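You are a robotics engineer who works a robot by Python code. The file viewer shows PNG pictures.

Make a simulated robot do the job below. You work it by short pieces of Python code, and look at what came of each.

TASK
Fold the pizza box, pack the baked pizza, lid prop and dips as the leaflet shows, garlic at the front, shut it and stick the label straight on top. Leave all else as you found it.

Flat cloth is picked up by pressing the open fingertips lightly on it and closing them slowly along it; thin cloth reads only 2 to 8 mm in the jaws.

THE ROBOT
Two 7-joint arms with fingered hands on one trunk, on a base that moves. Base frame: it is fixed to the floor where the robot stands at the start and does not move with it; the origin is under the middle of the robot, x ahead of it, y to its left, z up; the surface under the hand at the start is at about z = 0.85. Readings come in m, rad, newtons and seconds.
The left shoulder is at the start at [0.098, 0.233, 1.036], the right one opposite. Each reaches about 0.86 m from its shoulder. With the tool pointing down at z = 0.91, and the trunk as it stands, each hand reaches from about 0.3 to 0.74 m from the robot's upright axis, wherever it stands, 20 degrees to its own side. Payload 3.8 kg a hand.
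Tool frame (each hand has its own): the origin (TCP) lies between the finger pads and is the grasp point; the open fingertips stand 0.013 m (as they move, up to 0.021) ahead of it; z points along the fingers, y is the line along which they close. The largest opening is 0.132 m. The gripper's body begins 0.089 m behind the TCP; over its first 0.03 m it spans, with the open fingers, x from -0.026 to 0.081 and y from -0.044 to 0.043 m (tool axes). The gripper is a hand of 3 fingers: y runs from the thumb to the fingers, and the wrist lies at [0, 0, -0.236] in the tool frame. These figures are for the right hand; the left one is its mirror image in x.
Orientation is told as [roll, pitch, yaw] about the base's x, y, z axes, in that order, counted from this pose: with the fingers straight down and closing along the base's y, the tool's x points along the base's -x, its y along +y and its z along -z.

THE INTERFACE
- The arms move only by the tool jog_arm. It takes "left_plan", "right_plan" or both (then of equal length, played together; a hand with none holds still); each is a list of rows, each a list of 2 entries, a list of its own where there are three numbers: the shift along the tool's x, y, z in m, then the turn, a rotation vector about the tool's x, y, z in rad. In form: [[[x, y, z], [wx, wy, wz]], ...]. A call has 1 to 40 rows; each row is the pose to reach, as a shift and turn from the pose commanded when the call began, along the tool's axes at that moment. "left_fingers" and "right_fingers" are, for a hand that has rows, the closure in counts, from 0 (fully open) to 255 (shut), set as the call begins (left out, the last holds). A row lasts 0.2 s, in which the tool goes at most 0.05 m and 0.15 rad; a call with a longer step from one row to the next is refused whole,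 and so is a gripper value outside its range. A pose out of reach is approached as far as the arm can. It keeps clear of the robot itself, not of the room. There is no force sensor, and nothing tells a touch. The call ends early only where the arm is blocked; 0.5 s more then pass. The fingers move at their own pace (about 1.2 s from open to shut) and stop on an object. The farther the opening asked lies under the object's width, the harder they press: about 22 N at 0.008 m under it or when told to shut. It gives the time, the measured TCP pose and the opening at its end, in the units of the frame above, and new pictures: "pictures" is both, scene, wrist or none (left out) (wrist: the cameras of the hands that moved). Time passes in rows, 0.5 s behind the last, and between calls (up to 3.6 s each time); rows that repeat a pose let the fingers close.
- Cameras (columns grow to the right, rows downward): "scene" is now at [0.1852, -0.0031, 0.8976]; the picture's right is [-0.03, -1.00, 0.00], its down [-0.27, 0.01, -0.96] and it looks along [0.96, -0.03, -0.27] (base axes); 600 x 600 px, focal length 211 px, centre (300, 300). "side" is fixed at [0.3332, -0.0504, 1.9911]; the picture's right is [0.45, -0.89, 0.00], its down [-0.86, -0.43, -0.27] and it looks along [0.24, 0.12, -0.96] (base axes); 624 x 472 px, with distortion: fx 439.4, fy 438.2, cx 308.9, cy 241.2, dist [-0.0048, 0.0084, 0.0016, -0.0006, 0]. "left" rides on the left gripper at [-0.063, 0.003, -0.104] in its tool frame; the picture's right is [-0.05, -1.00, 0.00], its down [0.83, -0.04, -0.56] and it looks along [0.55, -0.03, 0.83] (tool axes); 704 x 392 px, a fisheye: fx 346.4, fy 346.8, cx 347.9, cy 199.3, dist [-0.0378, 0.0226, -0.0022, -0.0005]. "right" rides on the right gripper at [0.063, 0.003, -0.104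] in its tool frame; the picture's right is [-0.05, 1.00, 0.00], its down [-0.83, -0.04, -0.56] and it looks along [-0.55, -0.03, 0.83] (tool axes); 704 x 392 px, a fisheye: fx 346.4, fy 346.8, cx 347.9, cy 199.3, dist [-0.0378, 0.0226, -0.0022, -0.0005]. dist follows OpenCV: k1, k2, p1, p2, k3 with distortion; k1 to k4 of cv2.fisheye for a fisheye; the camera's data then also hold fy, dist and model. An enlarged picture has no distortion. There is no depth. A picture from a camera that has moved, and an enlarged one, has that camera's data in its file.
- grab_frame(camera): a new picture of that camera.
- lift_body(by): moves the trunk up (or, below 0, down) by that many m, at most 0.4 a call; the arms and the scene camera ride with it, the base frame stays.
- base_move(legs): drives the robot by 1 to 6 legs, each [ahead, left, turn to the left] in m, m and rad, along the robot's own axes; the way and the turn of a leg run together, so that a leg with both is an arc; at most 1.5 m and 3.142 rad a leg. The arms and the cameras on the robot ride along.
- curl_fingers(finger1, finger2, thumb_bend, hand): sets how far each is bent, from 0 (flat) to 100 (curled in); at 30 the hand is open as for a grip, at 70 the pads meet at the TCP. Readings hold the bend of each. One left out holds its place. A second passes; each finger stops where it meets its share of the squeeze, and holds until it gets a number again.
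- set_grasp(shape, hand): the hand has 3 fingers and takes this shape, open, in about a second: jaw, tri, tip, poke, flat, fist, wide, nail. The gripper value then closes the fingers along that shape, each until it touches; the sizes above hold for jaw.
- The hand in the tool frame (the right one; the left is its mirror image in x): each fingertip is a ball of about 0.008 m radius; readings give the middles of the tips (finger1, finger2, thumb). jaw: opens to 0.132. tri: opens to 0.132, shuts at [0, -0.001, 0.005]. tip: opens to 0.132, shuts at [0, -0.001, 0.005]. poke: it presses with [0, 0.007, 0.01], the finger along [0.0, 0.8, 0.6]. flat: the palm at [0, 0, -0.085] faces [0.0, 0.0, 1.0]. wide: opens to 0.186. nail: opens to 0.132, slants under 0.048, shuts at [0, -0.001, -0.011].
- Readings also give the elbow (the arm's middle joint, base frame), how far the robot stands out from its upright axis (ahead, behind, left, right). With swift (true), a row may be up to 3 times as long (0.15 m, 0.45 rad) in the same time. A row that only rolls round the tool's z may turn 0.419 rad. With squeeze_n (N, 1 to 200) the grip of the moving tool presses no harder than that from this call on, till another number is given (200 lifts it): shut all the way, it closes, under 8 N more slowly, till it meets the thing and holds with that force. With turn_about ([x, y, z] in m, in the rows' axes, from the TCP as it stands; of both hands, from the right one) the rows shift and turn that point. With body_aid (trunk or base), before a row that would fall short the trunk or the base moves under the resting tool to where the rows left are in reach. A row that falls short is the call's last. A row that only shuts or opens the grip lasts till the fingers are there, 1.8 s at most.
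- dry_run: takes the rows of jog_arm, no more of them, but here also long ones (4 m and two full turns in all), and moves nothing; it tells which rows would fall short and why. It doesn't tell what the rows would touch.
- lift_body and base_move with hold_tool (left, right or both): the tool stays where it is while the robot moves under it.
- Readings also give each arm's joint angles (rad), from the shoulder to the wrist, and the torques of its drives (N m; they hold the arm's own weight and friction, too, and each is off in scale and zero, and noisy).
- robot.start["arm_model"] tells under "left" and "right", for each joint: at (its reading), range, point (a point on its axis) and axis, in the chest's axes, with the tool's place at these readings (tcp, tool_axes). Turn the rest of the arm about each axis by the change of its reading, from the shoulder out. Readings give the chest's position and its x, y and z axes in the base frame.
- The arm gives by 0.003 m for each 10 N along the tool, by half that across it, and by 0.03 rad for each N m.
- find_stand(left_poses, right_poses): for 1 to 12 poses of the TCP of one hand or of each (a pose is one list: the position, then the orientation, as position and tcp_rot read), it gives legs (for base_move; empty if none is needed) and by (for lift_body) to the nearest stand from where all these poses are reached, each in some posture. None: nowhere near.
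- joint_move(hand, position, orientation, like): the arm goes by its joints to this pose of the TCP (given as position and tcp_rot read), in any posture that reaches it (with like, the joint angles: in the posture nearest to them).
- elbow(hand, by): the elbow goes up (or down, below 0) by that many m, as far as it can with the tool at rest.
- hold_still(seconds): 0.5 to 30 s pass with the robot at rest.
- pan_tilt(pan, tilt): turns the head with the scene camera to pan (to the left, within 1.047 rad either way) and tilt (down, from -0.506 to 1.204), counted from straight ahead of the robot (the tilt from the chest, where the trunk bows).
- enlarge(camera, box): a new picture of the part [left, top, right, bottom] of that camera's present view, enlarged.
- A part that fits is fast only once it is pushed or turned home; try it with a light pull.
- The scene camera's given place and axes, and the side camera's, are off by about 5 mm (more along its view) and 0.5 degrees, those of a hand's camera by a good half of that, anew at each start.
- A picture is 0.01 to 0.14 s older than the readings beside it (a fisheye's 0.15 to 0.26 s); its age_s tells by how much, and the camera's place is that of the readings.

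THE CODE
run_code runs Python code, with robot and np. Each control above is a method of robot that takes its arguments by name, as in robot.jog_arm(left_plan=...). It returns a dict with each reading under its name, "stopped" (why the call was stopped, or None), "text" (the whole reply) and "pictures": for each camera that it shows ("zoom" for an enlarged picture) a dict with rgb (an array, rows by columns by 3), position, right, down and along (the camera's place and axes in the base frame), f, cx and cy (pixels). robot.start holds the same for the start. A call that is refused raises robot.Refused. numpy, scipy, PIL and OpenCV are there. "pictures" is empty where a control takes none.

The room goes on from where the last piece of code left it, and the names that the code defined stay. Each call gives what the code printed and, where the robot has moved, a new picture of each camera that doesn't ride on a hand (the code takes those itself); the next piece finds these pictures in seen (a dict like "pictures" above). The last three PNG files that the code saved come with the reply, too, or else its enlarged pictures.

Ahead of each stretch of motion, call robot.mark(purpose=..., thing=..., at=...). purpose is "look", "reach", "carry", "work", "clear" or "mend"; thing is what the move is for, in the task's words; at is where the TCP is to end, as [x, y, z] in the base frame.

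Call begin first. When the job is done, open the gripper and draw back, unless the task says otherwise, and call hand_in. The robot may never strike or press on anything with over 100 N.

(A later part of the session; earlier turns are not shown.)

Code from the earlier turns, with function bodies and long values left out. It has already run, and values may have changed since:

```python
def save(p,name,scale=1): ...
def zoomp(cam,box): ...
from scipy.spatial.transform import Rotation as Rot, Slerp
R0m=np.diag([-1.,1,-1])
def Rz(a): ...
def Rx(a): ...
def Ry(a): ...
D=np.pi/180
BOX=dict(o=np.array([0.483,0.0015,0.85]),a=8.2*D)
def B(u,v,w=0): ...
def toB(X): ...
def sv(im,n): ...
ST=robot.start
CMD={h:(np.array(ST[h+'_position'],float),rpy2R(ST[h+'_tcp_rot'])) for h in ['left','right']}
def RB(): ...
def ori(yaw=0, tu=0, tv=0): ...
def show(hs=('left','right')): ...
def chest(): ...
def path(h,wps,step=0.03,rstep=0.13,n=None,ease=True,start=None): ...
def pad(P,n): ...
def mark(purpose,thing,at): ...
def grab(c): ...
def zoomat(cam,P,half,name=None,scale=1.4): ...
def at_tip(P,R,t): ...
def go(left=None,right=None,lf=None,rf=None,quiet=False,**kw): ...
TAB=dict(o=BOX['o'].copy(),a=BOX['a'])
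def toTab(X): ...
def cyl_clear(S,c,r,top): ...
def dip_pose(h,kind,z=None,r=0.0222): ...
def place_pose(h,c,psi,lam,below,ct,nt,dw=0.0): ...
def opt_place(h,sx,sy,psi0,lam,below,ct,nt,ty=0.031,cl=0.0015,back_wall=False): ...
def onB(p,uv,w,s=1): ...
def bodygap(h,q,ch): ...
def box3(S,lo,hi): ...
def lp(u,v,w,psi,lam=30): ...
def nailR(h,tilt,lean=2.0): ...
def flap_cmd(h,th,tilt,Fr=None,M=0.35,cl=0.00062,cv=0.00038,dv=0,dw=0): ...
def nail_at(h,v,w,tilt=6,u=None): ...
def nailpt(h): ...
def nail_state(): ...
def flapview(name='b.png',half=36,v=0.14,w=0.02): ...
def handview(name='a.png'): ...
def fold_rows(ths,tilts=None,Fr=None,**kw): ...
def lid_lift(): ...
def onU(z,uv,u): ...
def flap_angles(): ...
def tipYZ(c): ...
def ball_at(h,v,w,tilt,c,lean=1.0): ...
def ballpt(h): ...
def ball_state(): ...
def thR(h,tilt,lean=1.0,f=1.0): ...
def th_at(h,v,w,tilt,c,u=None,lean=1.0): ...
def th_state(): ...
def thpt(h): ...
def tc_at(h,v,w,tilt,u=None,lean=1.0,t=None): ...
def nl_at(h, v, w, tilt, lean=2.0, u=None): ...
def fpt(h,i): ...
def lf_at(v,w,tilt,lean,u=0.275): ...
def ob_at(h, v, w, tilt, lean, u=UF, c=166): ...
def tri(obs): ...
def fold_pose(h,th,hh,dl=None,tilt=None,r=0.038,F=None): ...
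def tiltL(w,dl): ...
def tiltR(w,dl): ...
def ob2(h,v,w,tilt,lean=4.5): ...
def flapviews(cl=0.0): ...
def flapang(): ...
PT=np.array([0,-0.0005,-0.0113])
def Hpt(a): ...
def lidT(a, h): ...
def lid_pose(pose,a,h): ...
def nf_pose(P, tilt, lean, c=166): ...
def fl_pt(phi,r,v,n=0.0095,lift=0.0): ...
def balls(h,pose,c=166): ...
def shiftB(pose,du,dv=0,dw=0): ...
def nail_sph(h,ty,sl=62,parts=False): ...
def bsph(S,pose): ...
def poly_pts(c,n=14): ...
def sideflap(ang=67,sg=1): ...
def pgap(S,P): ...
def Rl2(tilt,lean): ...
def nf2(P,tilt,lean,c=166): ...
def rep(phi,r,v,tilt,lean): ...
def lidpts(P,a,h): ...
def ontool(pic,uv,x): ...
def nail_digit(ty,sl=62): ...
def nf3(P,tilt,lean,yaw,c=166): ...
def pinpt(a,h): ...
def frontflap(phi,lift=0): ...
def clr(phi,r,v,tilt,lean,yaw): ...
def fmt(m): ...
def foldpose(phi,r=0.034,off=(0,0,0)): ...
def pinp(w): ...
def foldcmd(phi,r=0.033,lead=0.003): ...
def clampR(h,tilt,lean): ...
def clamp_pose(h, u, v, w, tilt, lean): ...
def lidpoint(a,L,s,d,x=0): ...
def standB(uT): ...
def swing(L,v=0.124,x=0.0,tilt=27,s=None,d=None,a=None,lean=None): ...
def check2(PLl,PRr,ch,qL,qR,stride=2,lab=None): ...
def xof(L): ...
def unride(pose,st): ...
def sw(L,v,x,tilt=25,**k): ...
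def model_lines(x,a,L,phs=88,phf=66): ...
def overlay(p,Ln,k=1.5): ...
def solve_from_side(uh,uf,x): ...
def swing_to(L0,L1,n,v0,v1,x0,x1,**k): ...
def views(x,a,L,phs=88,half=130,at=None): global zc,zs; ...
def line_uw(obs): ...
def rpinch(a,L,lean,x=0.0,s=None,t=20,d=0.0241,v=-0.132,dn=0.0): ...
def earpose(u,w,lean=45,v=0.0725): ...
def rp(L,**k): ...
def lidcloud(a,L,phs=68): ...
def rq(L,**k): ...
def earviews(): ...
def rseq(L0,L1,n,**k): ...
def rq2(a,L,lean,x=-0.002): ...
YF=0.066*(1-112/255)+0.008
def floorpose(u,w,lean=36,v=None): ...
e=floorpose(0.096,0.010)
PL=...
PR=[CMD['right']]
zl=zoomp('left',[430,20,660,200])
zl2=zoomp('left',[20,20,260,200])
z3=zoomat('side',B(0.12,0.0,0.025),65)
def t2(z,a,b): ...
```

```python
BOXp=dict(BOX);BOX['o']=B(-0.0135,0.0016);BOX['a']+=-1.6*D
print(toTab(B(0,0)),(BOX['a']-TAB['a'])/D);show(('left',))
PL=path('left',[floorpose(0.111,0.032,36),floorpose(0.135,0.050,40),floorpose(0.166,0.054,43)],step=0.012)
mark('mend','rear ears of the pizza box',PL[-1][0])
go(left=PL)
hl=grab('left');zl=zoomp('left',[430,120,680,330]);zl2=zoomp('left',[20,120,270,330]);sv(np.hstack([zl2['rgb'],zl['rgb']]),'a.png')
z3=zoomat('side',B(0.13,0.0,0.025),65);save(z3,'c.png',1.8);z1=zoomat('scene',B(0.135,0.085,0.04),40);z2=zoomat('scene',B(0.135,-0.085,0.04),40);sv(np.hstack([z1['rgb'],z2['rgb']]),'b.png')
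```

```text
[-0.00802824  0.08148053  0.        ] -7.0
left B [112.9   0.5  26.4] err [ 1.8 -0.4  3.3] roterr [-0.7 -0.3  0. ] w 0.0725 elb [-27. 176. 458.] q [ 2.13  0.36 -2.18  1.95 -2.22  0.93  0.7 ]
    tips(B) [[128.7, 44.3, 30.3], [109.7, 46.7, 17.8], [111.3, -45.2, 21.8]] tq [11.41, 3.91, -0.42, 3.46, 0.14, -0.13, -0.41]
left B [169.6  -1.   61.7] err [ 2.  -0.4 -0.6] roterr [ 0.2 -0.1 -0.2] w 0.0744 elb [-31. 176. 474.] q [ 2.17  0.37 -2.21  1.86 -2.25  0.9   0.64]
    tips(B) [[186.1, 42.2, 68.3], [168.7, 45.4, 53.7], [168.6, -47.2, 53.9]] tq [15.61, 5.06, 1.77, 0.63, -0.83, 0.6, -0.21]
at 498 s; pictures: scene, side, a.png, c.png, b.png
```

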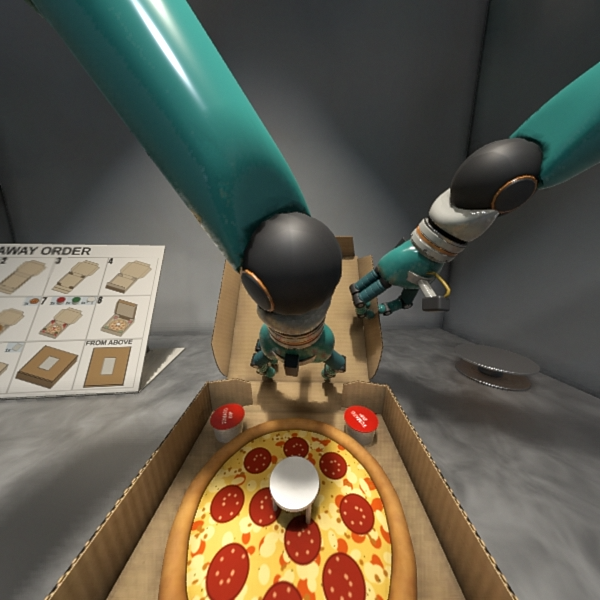

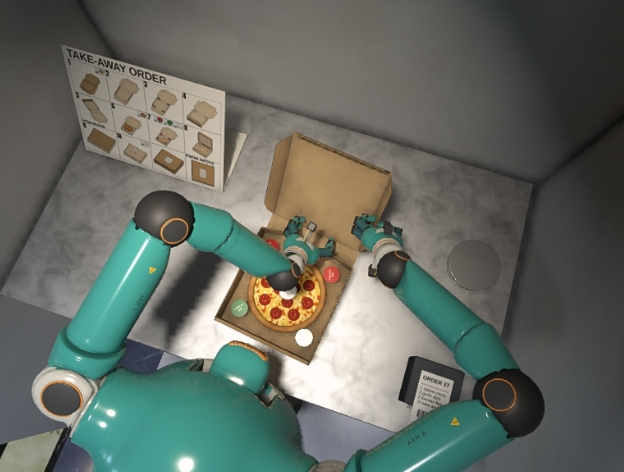

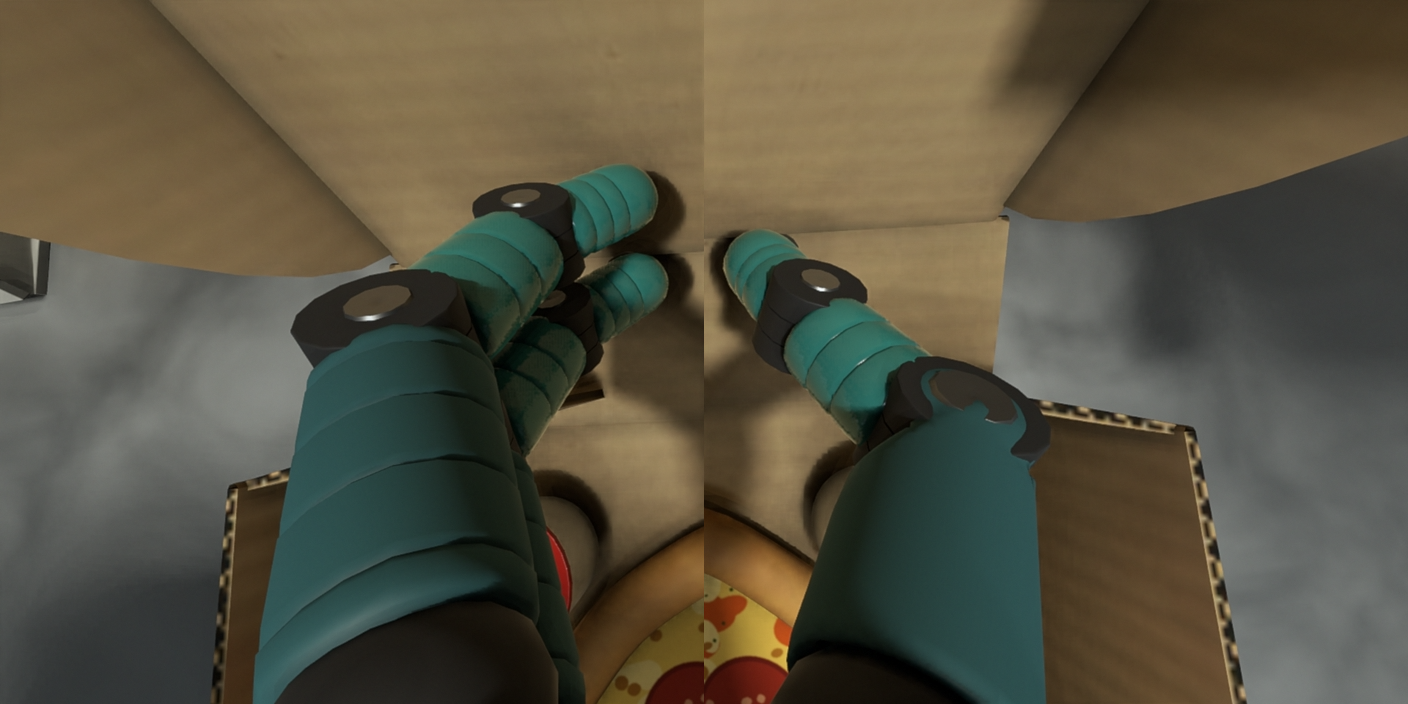

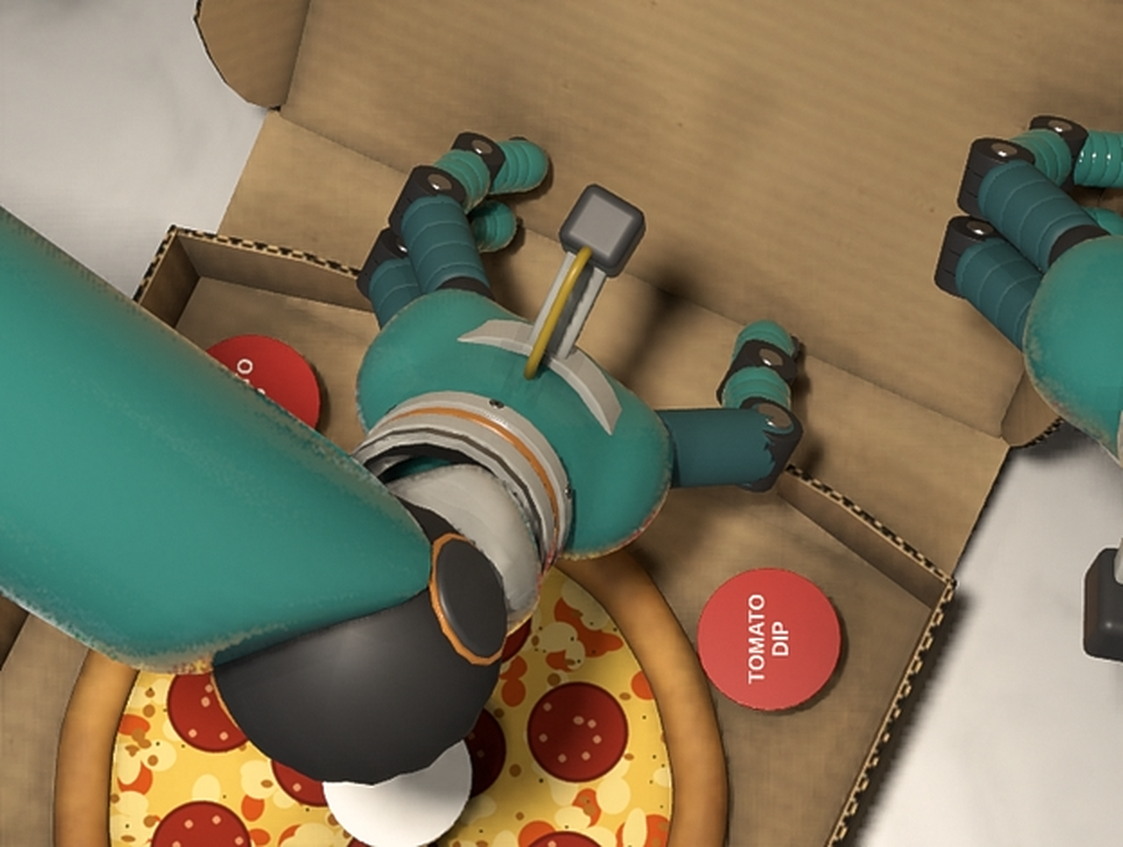

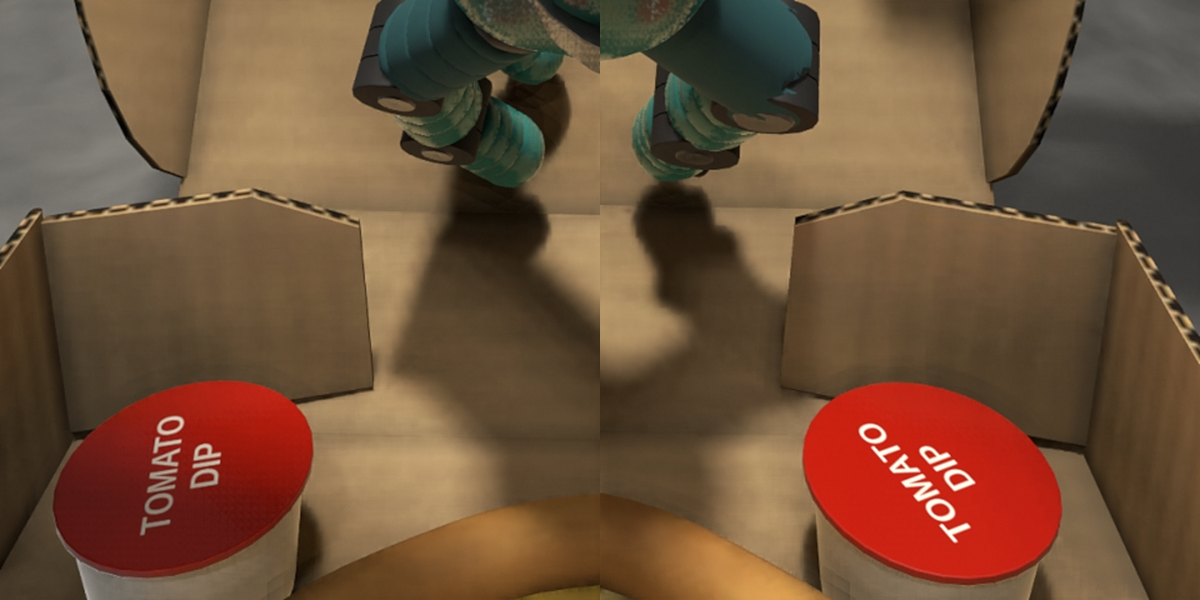

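```python
tl=tri([(z1,(360,224)),(z3,(372/1.8,283/1.8))])[0];tr=tri([(z2,(196,224)),(z3,(791/1.8,470/1.8))])[0]
tl=onB(z1,(360,224),0.057);tr=onB(z2,(196,224),0.057);bl=onB(z1,(513,158),0.0537);br=onB(z2,(66,147),0.0539);print(tl,tr,bl,br)
vc=(tl[1]+tr[1])/2-((bl[1]+br[1])/2-(0.0454-0.0472)/2);print('ear centre v',vc)
EV=0.0748+float(np.clip(vc,-0.003,0.003))
PL=path('left',[earpose(0.166,0.055,43,EV)],n=5)+path('left',[earpose(0.158,0.043,43,EV),earpose(0.152,0.0355,43,EV),earpose(0.1495,0.032,43,EV)],n=8,start=earpose(0.166,0.055,43,EV))
mark('mend','rear ears and back wall',PL[-1][0])
go(left=PL,lf=0);earviews()
```

```text
[0.13584963 0.07347761 0.057     ] [ 0.13550886 -0.06301572  0.057     ] [0.16642439 0.04813325 0.0537    ] [ 0.16753578 -0.0404623   0.0539    ]
ear centre v 0.0004954730250228551
left B [151.    0.5  38.5] err [ 0.5 -0.  -1.3] roterr [ 0.   0.  -0.4] w 0.1308 elb [-24. 177. 454.] q [ 2.12  0.36 -2.2   1.9  -2.33  0.96  0.73]
    tips(B) [[167.2, 72.9, 47.4], [150.6, 74.4, 30.1], [148.6, -75.3, 31.0]] tq [15.1, 4.55, 1.43, 1.24, -0.63, 0.47, -0.18]
at 501 s; pictures: scene, side, a.png, b.png, c.png
```

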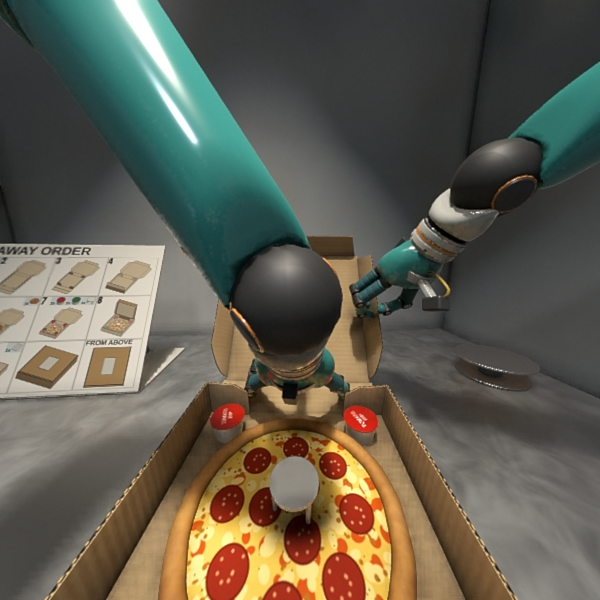

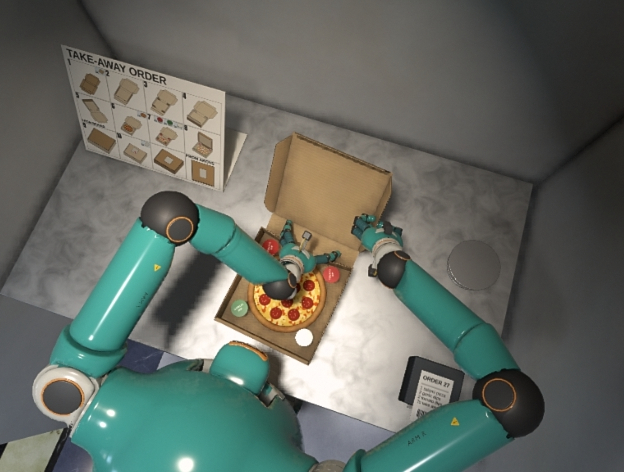

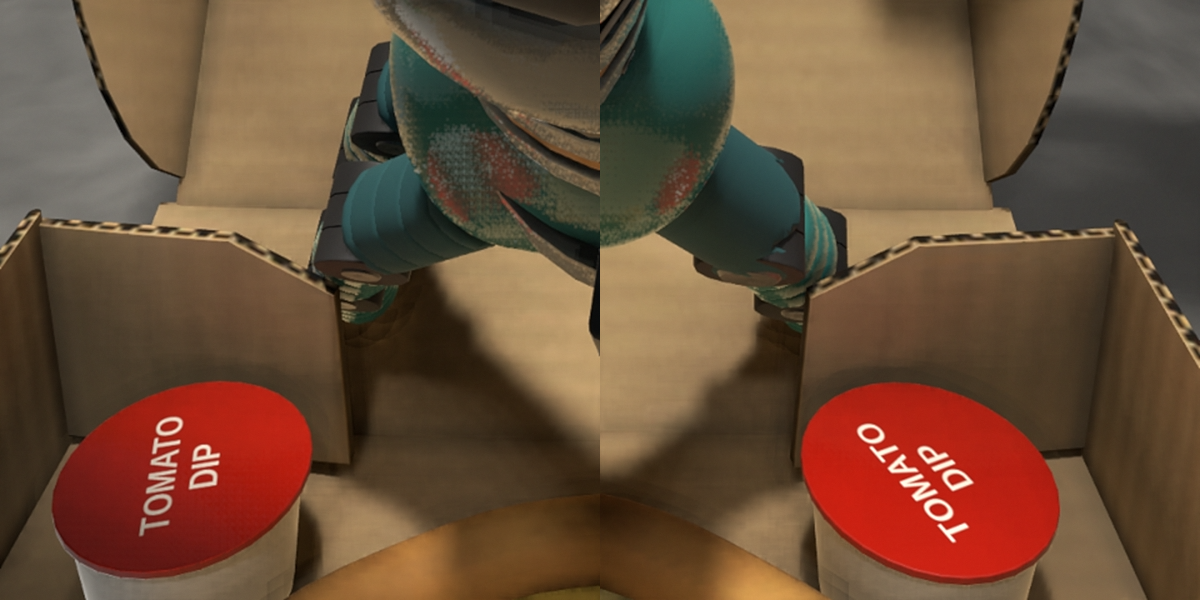

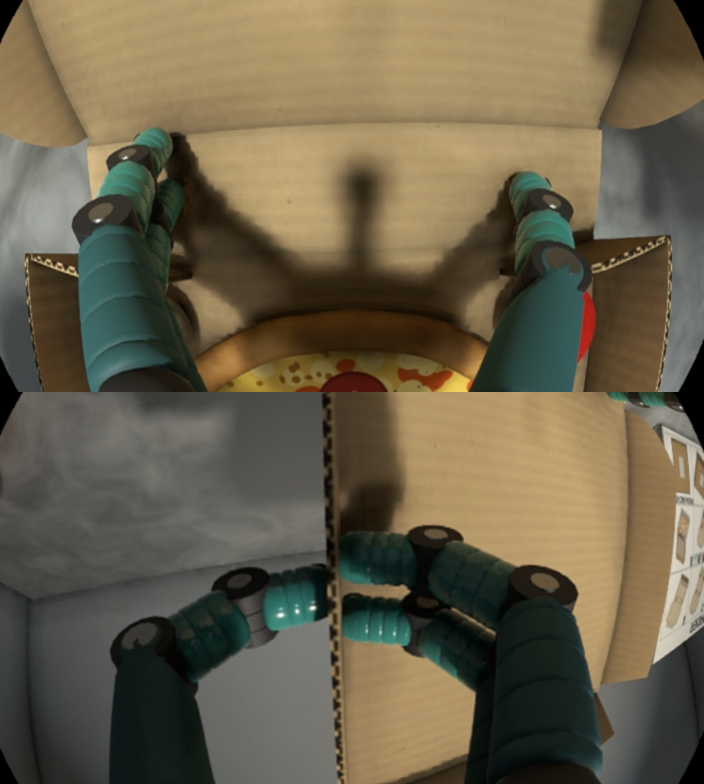

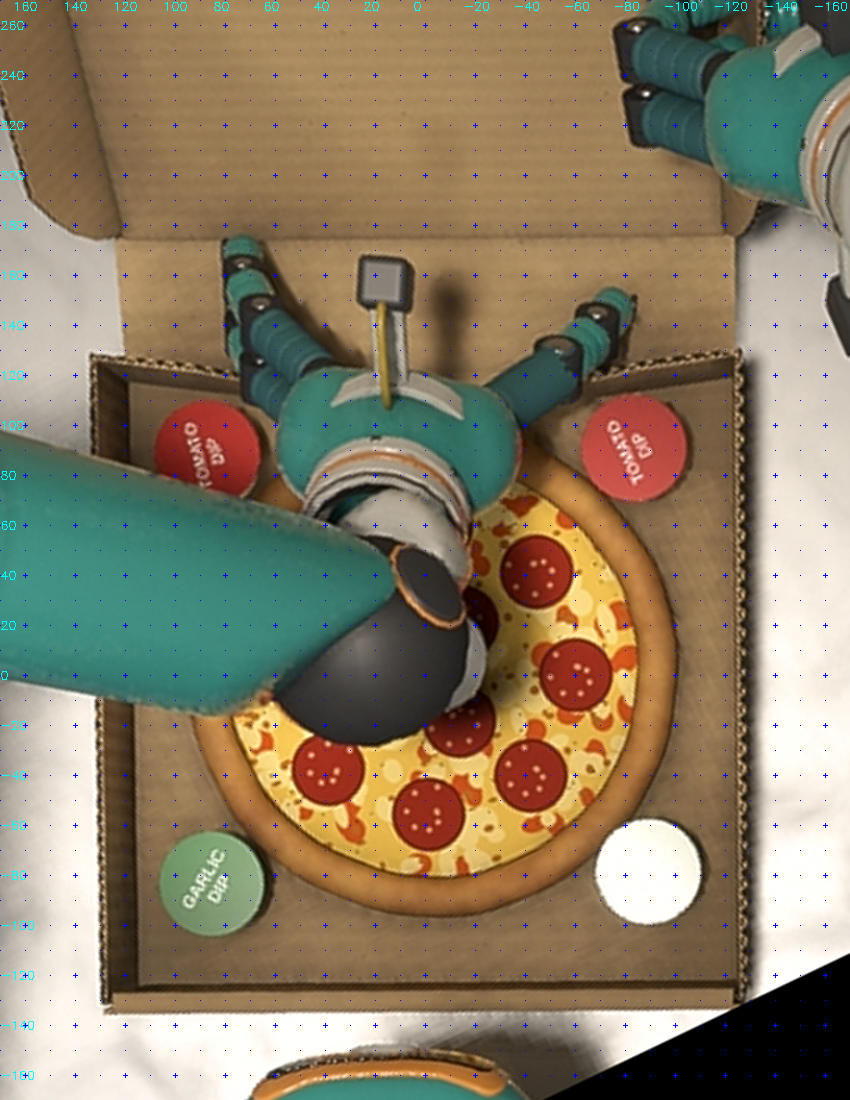

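```python
def ballR(): p,R=CMD['right'];return toB(p+R@PT)
def rrel(P,L,lean,t=20):
    R=RB()@Rz(1.6*D)@Ry(-L*D)@Rx(t*D)@Ry(-(lean-L)*D)@R0m;return at_tip(B(*P),R,PT)
P0=ballR();print(P0,Rot.from_matrix(rrel(P0,61,39)[1]@CMD['right'][1].T).magnitude()/D)
PR=path('right',[rrel(P0+[-0.012,0,0.008],66,37),rrel(P0+[-0.030,0,0.016],72,34)],n=12)
PL=path('left',[earpose(0.151,0.0265,43,EV)],n=7)
check2(pad(PL,len(PR)),PR,chest(),ST['left_joint angles'],ST['right_joint angles'],5)
mark('work','back wall and lid',PR[-1][0])
go(left=PL,right=PR);earviews()
```

```text
[ 0.22525522 -0.12538905  0.15073355] 5.9194893862565974e-15
0 R e0.000 d0.416 [-0.11 -0.31  0.48] [ 2.1  1.1 -2.1  1.9 -2.   0.5  3. ] | L e0.000 d0.413 [-0.01  0.26  0.45] [ 2.1  0.4 -2.2  1.9 -2.3  1.   0.7] gap 0.061 body 0.071 minv -0.362 leaf 0.217
5 R e0.000 d0.409 [-0.12 -0.3   0.5 ] [ 2.1  1.  -2.1  1.9 -1.9  0.5  2.9] | L e0.000 d0.415 [-0.01  0.26  0.45] [ 2.1  0.3 -2.2  1.9 -2.3  1.   0.7] gap 0.051 body 0.072 minv -0.356 leaf 0.217
10 R e0.000 d0.402 [-0.12 -0.3   0.51] [ 2.2  1.  -2.2  1.9 -1.8  0.5  2.8] | L e0.000 d0.416 [-0.01  0.26  0.45] [ 2.1  0.3 -2.2  1.9 -2.3  1.   0.7] gap 0.041 body 0.072 minv -0.352 leaf 0.216
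11 R e0.000 d0.401 [-0.12 -0.3   0.51] [ 2.2  1.  -2.2  1.9 -1.8  0.5  2.8] | L e0.000 d0.416 [-0.01  0.26  0.45] [ 2.1  0.3 -2.2  1.9 -2.3  1.   0.7] gap 0.040 body 0.072 minv -0.351 leaf 0.216
left B [151.3   0.6  35.7] err [-0.7  0.1  1.4] roterr [-0.6  0.  -0.6] w 0.1319 elb [-23. 182. 450.] q [ 2.1   0.36 -2.2   1.9  -2.35  0.96  0.74]
    tips(B) [[167.8, 73.0, 43.9], [151.6, 76.2, 28.0], [149.0, -75.2, 29.6]] tq [14.97, 4.83, 0.45, 0.46, -0.15, 0.73, -0.35]
right B [ 200.5 -123.9  157.1] err [-0.3 -2.2 -0.5] roterr [ 0.1 -0.1 -0. ] w 0.0002 elb [ -66. -421.  476.] q [ 2.04  1.12 -1.95  1.95 -1.84  0.64  2.73]
    tips(B) [[184.9, -123.8, 157.9], [202.8, -119.3, 173.1], [198.2, -136.8, 164.8]] tq [15.94, 3.14, 7.4, -2.52, -0.43, -0.21, -0.02]
at 504 s; pictures: scene, side, a.png, b.png, c.png
```

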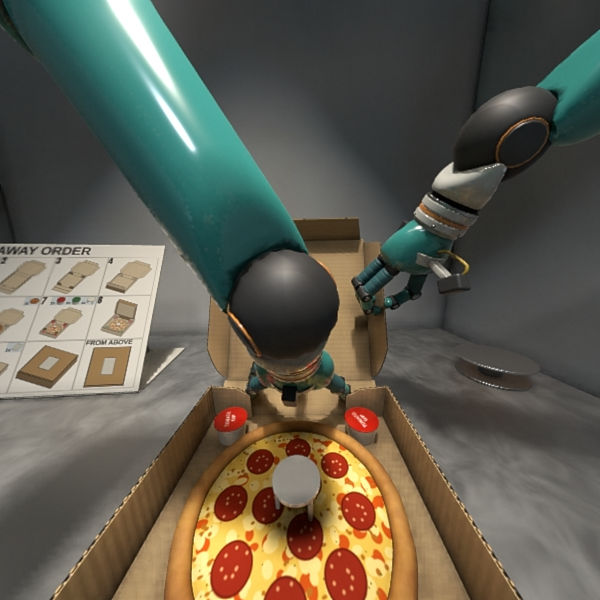

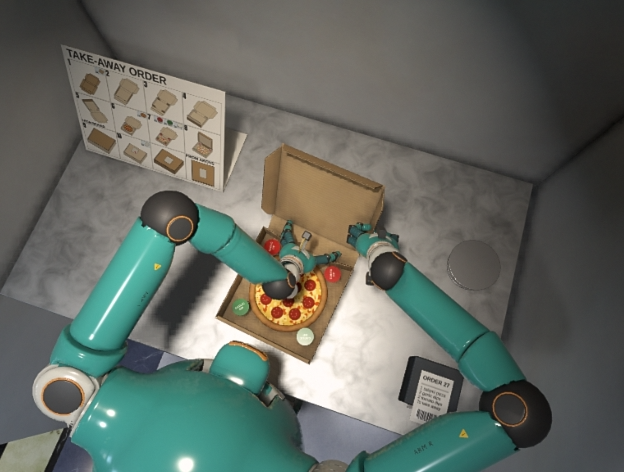

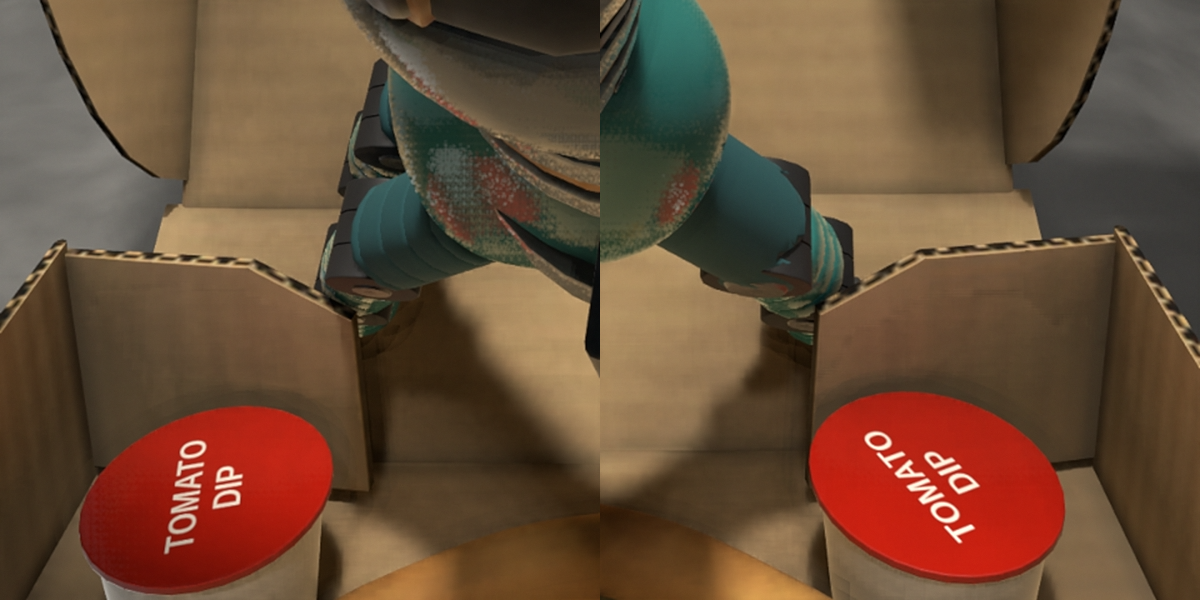

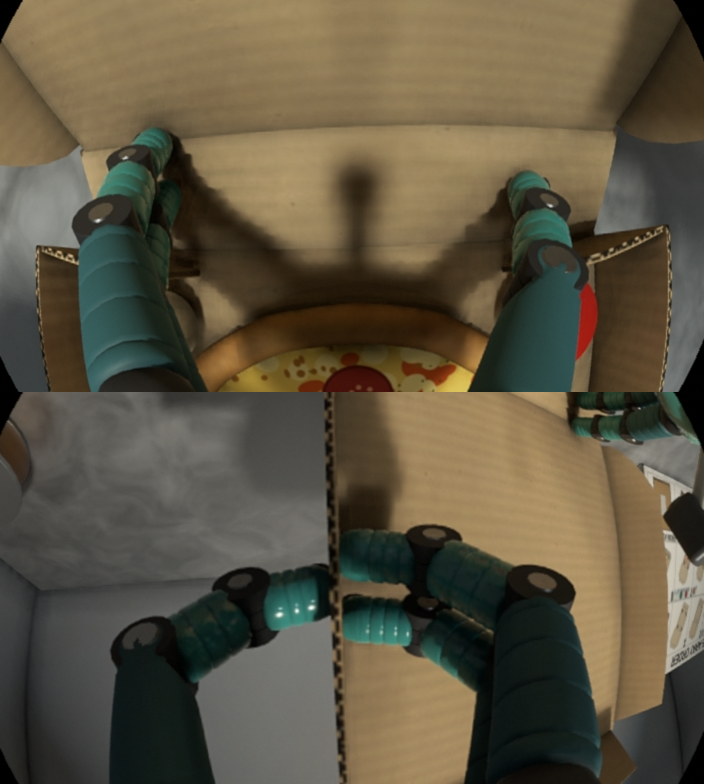

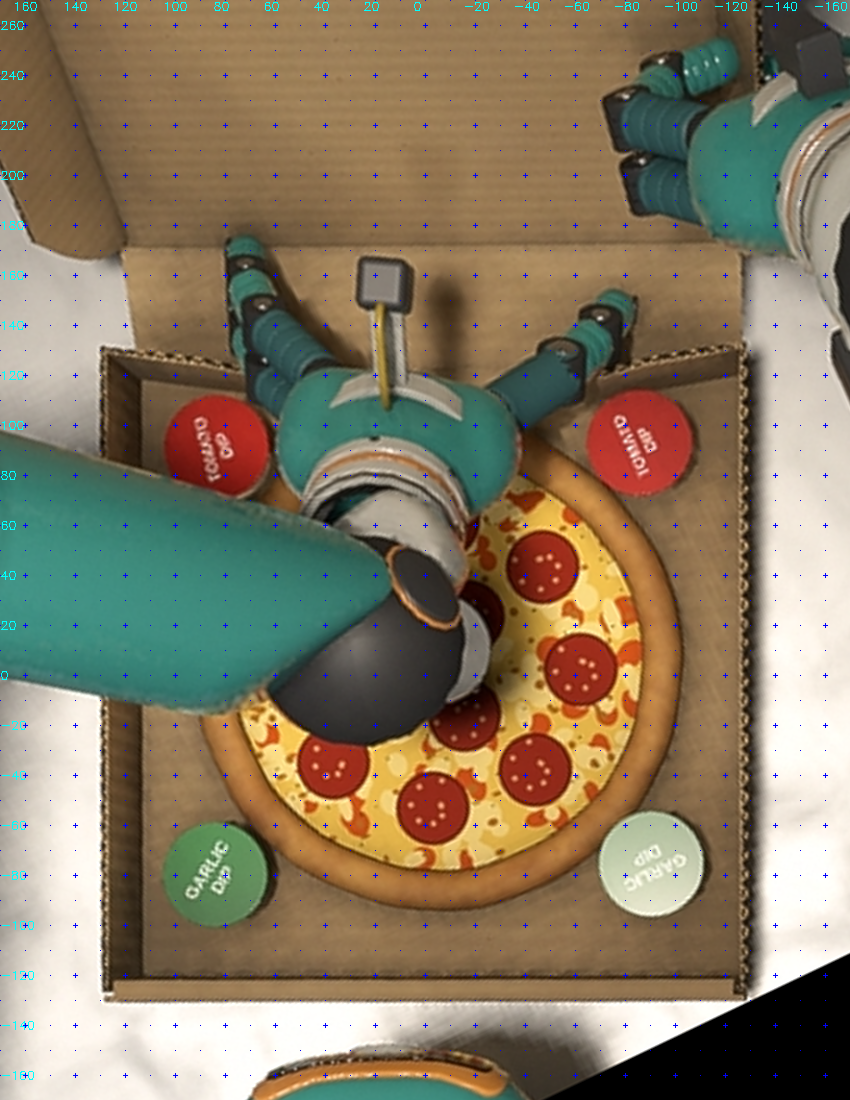

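```python
z1=zoomat('scene',B(0.135,0.085,0.04),40);hl=grab('left')
z1b=zoomat('scene',B(0.135,-0.085,0.04),40)
Hh=line_uw([(z1b,(330,194)),(hl,(560,127))]);Cc=line_uw([(z1b,(100,451)),(hl,(440,243))]);print(Hh,Cc,np.degrees(np.arctan2(*(Hh-Cc)[::-1])),np.linalg.norm(Hh-Cc))
zs=zoomp('side',[245,120,405,280]);sv(overlay(zs,model_lines(0.004,37,74,68),1.8),'a.png')
z=zoomat('scene',B(0.19,-0.13,0.16),34);save(z,'c.png',1.2)
z=zoomp('right',[220,60,480,320]);save(z,'b.png',1)
```

```text
[0.173  0.0403] [0.13   0.0099] 35.25942233072879 0.05266080136116425
at 504 s; pictures: a.png, c.png, b.png
```

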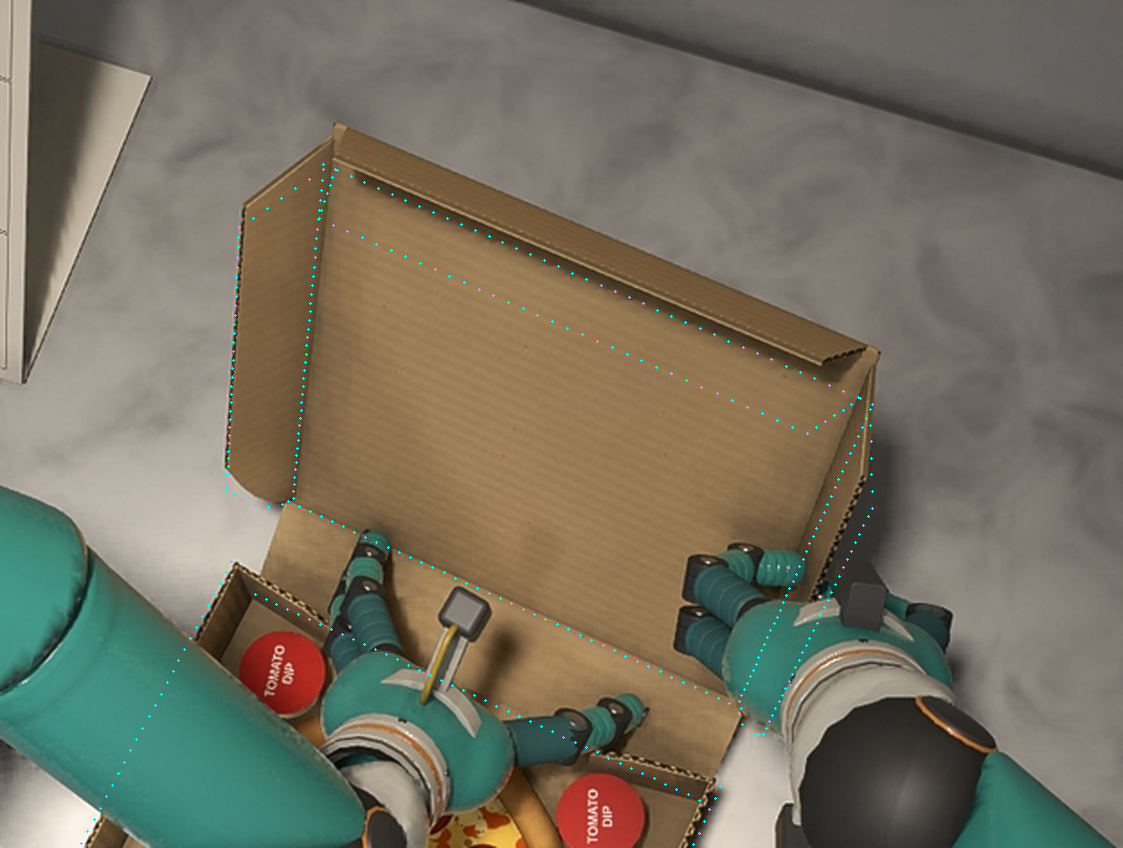

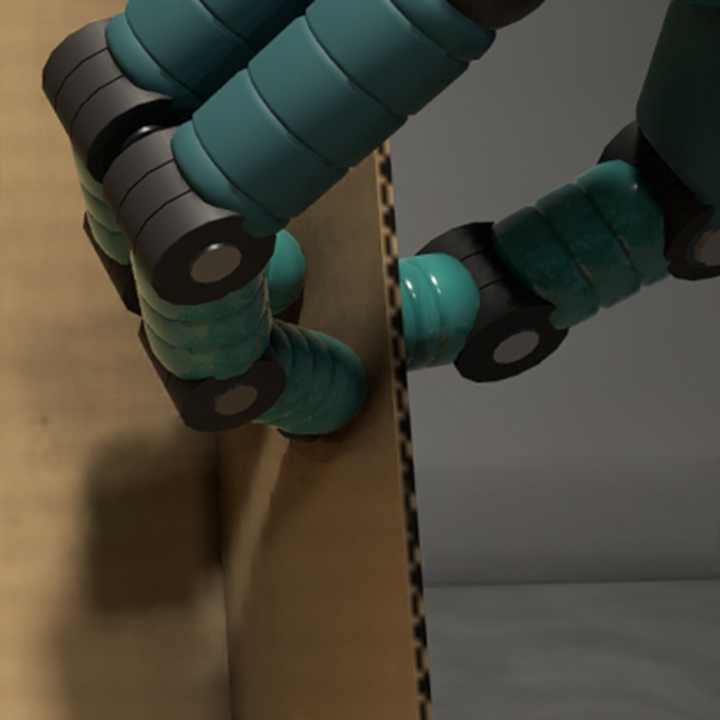

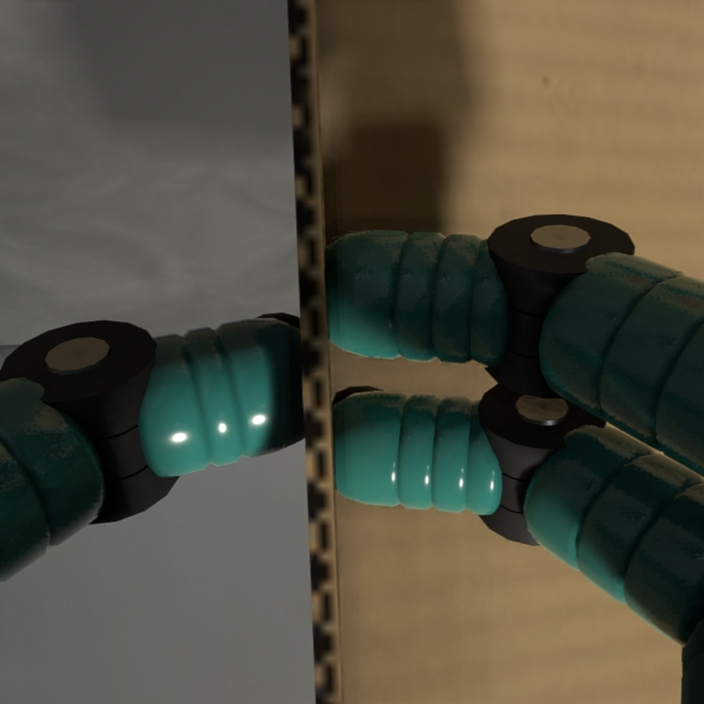

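```python
P0=ballR()
PR=path('right',[rrel(P0+[-0.011,0,0.0045],76,33),rrel(P0+[-0.022,0,0.0075],80,32)],n=7)
PL=path('left',[earpose(0.151,0.026,45,EV)],n=5)
check2(pad(PL,len(PR)),PR,chest(),ST['left_joint angles'],ST['right_joint angles'],5)
go(left=PL,right=PR);earviews()
zs=zoomp('side',[245,120,405,280]);sv(overlay(zs,model_lines(0.005,43,78,68),1.8),'c.png')
```

```text
0 R e0.000 d0.399 [-0.12 -0.32  0.48] [ 2.1  1.1 -2.   2.  -1.8  0.7  2.7] | L e0.000 d0.415 [-0.01  0.26  0.45] [ 2.1  0.3 -2.2  1.9 -2.3  1.   0.7] gap 0.039 body 0.071 minv -0.376 leaf 0.216
5 R e0.000 d0.388 [-0.13 -0.32  0.49] [ 2.1  1.1 -2.   2.  -1.8  0.7  2.7] | L e0.000 d0.413 [-0.01  0.26  0.44] [ 2.1  0.3 -2.2  1.9 -2.4  1.   0.8] gap 0.032 body 0.066 minv -0.374 leaf 0.216
6 R e0.000 d0.386 [-0.13 -0.32  0.49] [ 2.1  1.1 -2.   2.  -1.8  0.7  2.7] | L e0.000 d0.413 [-0.01  0.26  0.44] [ 2.1  0.3 -2.2  1.9 -2.4  1.   0.8] gap 0.031 body 0.066 minv -0.374 leaf 0.216
left B [150.8   0.8  35.8] err [-0.9  0.3  2. ] roterr [-0.5 -0.1 -0.3] w 0.132 elb [-21. 178. 448.] q [ 2.1   0.35 -2.2   1.91 -2.39  1.01  0.78]
    tips(B) [[166.6, 74.6, 44.9], [151.0, 76.4, 28.1], [149.1, -75.0, 29.6]] tq [12.66, 4.23, -0.9, 0.85, -0.06, 0.36, -0.45]
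right B [ 177.8 -124.3  163. ] err [-0.7 -2.1 -1.8] roterr [ 0.3 -0.5 -0.2] w 0.0002 elb [ -69. -415.  487.] q [ 2.08  1.12 -1.95  2.01 -1.82  0.72  2.74]
    tips(B) [[162.2, -124.2, 164.0], [181.2, -120.3, 178.7], [175.7, -136.7, 171.4]] tq [16.68, 2.74, 8.68, -2.22, -0.49, -0.43, 0.01]
at 505 s; pictures: scene, side, a.png, b.png, c.png
```

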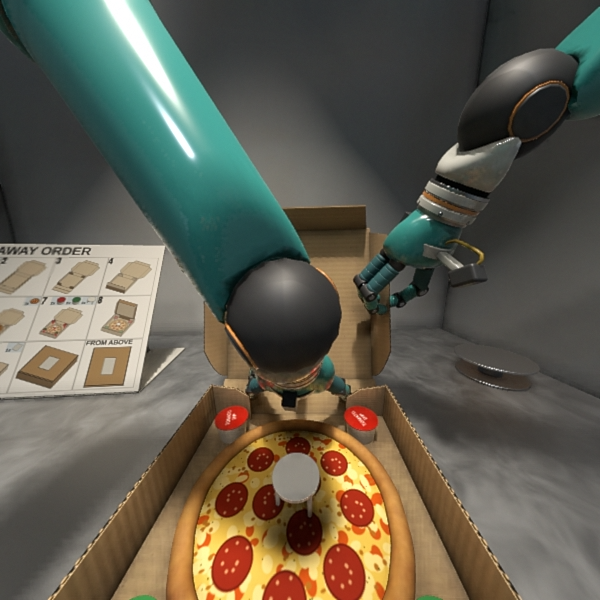

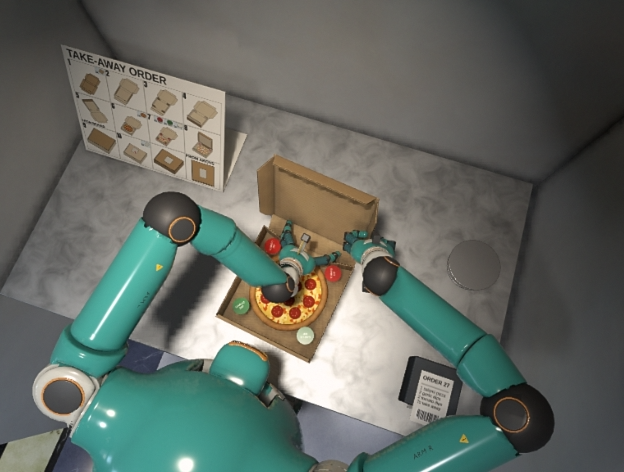

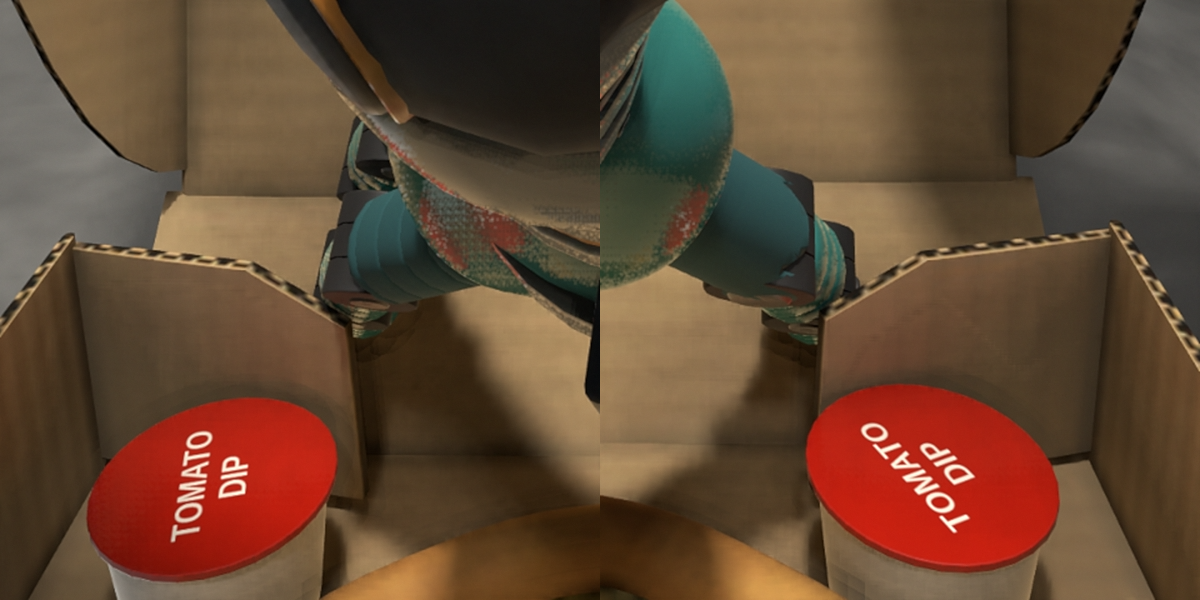

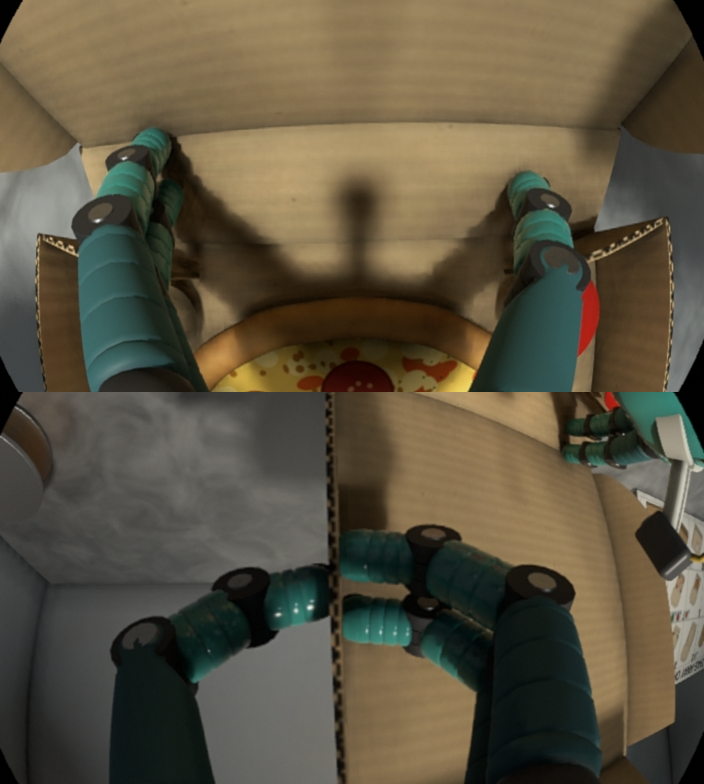

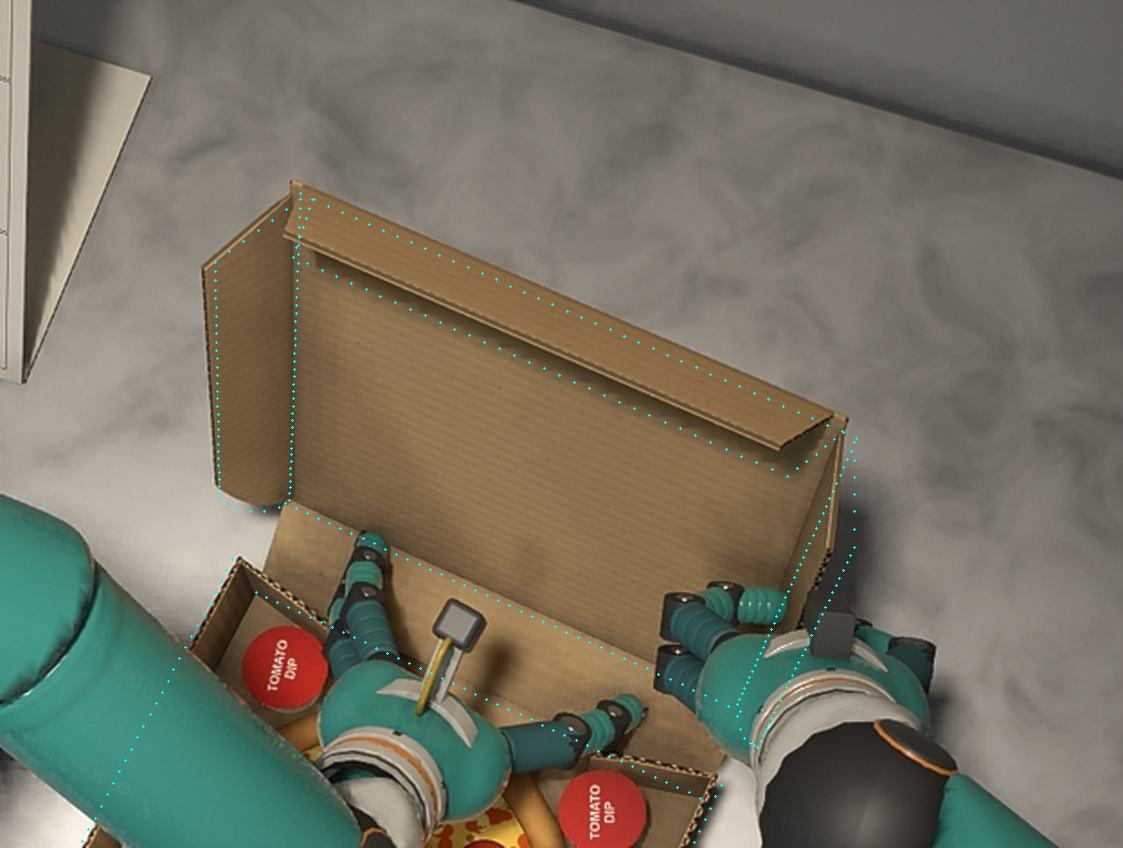

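```python
P0=ballR()
PR=path('right',[rrel(P0+[0.001,0,-0.004],79,32)],n=4)
PL=path('left',[earpose(0.148,0.034,44,EV),earpose(0.140,0.050,42,EV),earpose(0.122,0.074,40,EV+0.004)],n=8)
mark('clear','rear ears',PL[-1][0])
go(left=PL,right=PR);earviews()
```

```text
left B [124.    4.8  81.5] err [ 0.6  0.2 -0.2] roterr [-0.2 -0.2 -0.2] w 0.1317 elb [-41. 195. 498.] q [ 2.23  0.44 -2.16  2.02 -2.21  0.95  0.68]
    tips(B) [[141.5, 77.0, 88.0], [122.9, 80.9, 73.5], [121.9, -71.0, 75.0]] tq [14.96, 5.34, 1.68, 0.61, -0.67, 0.35, -0.29]
right B [ 177.5 -123.9  161.1] err [-2.  -1.8  0.3] roterr [ 0.1  0.  -0.2] w 0.0002 elb [ -70. -416.  487.] q [ 2.07  1.12 -1.95  2.   -1.81  0.71  2.73]
    tips(B) [[160.8, -125.1, 163.6], [181.0, -120.1, 176.8], [175.5, -136.4, 169.5]] tq [13.49, 1.87, 6.7, -1.77, -0.37, -0.4, -0.06]
at 507 s; pictures: scene, side, a.png, b.png, c.png
```

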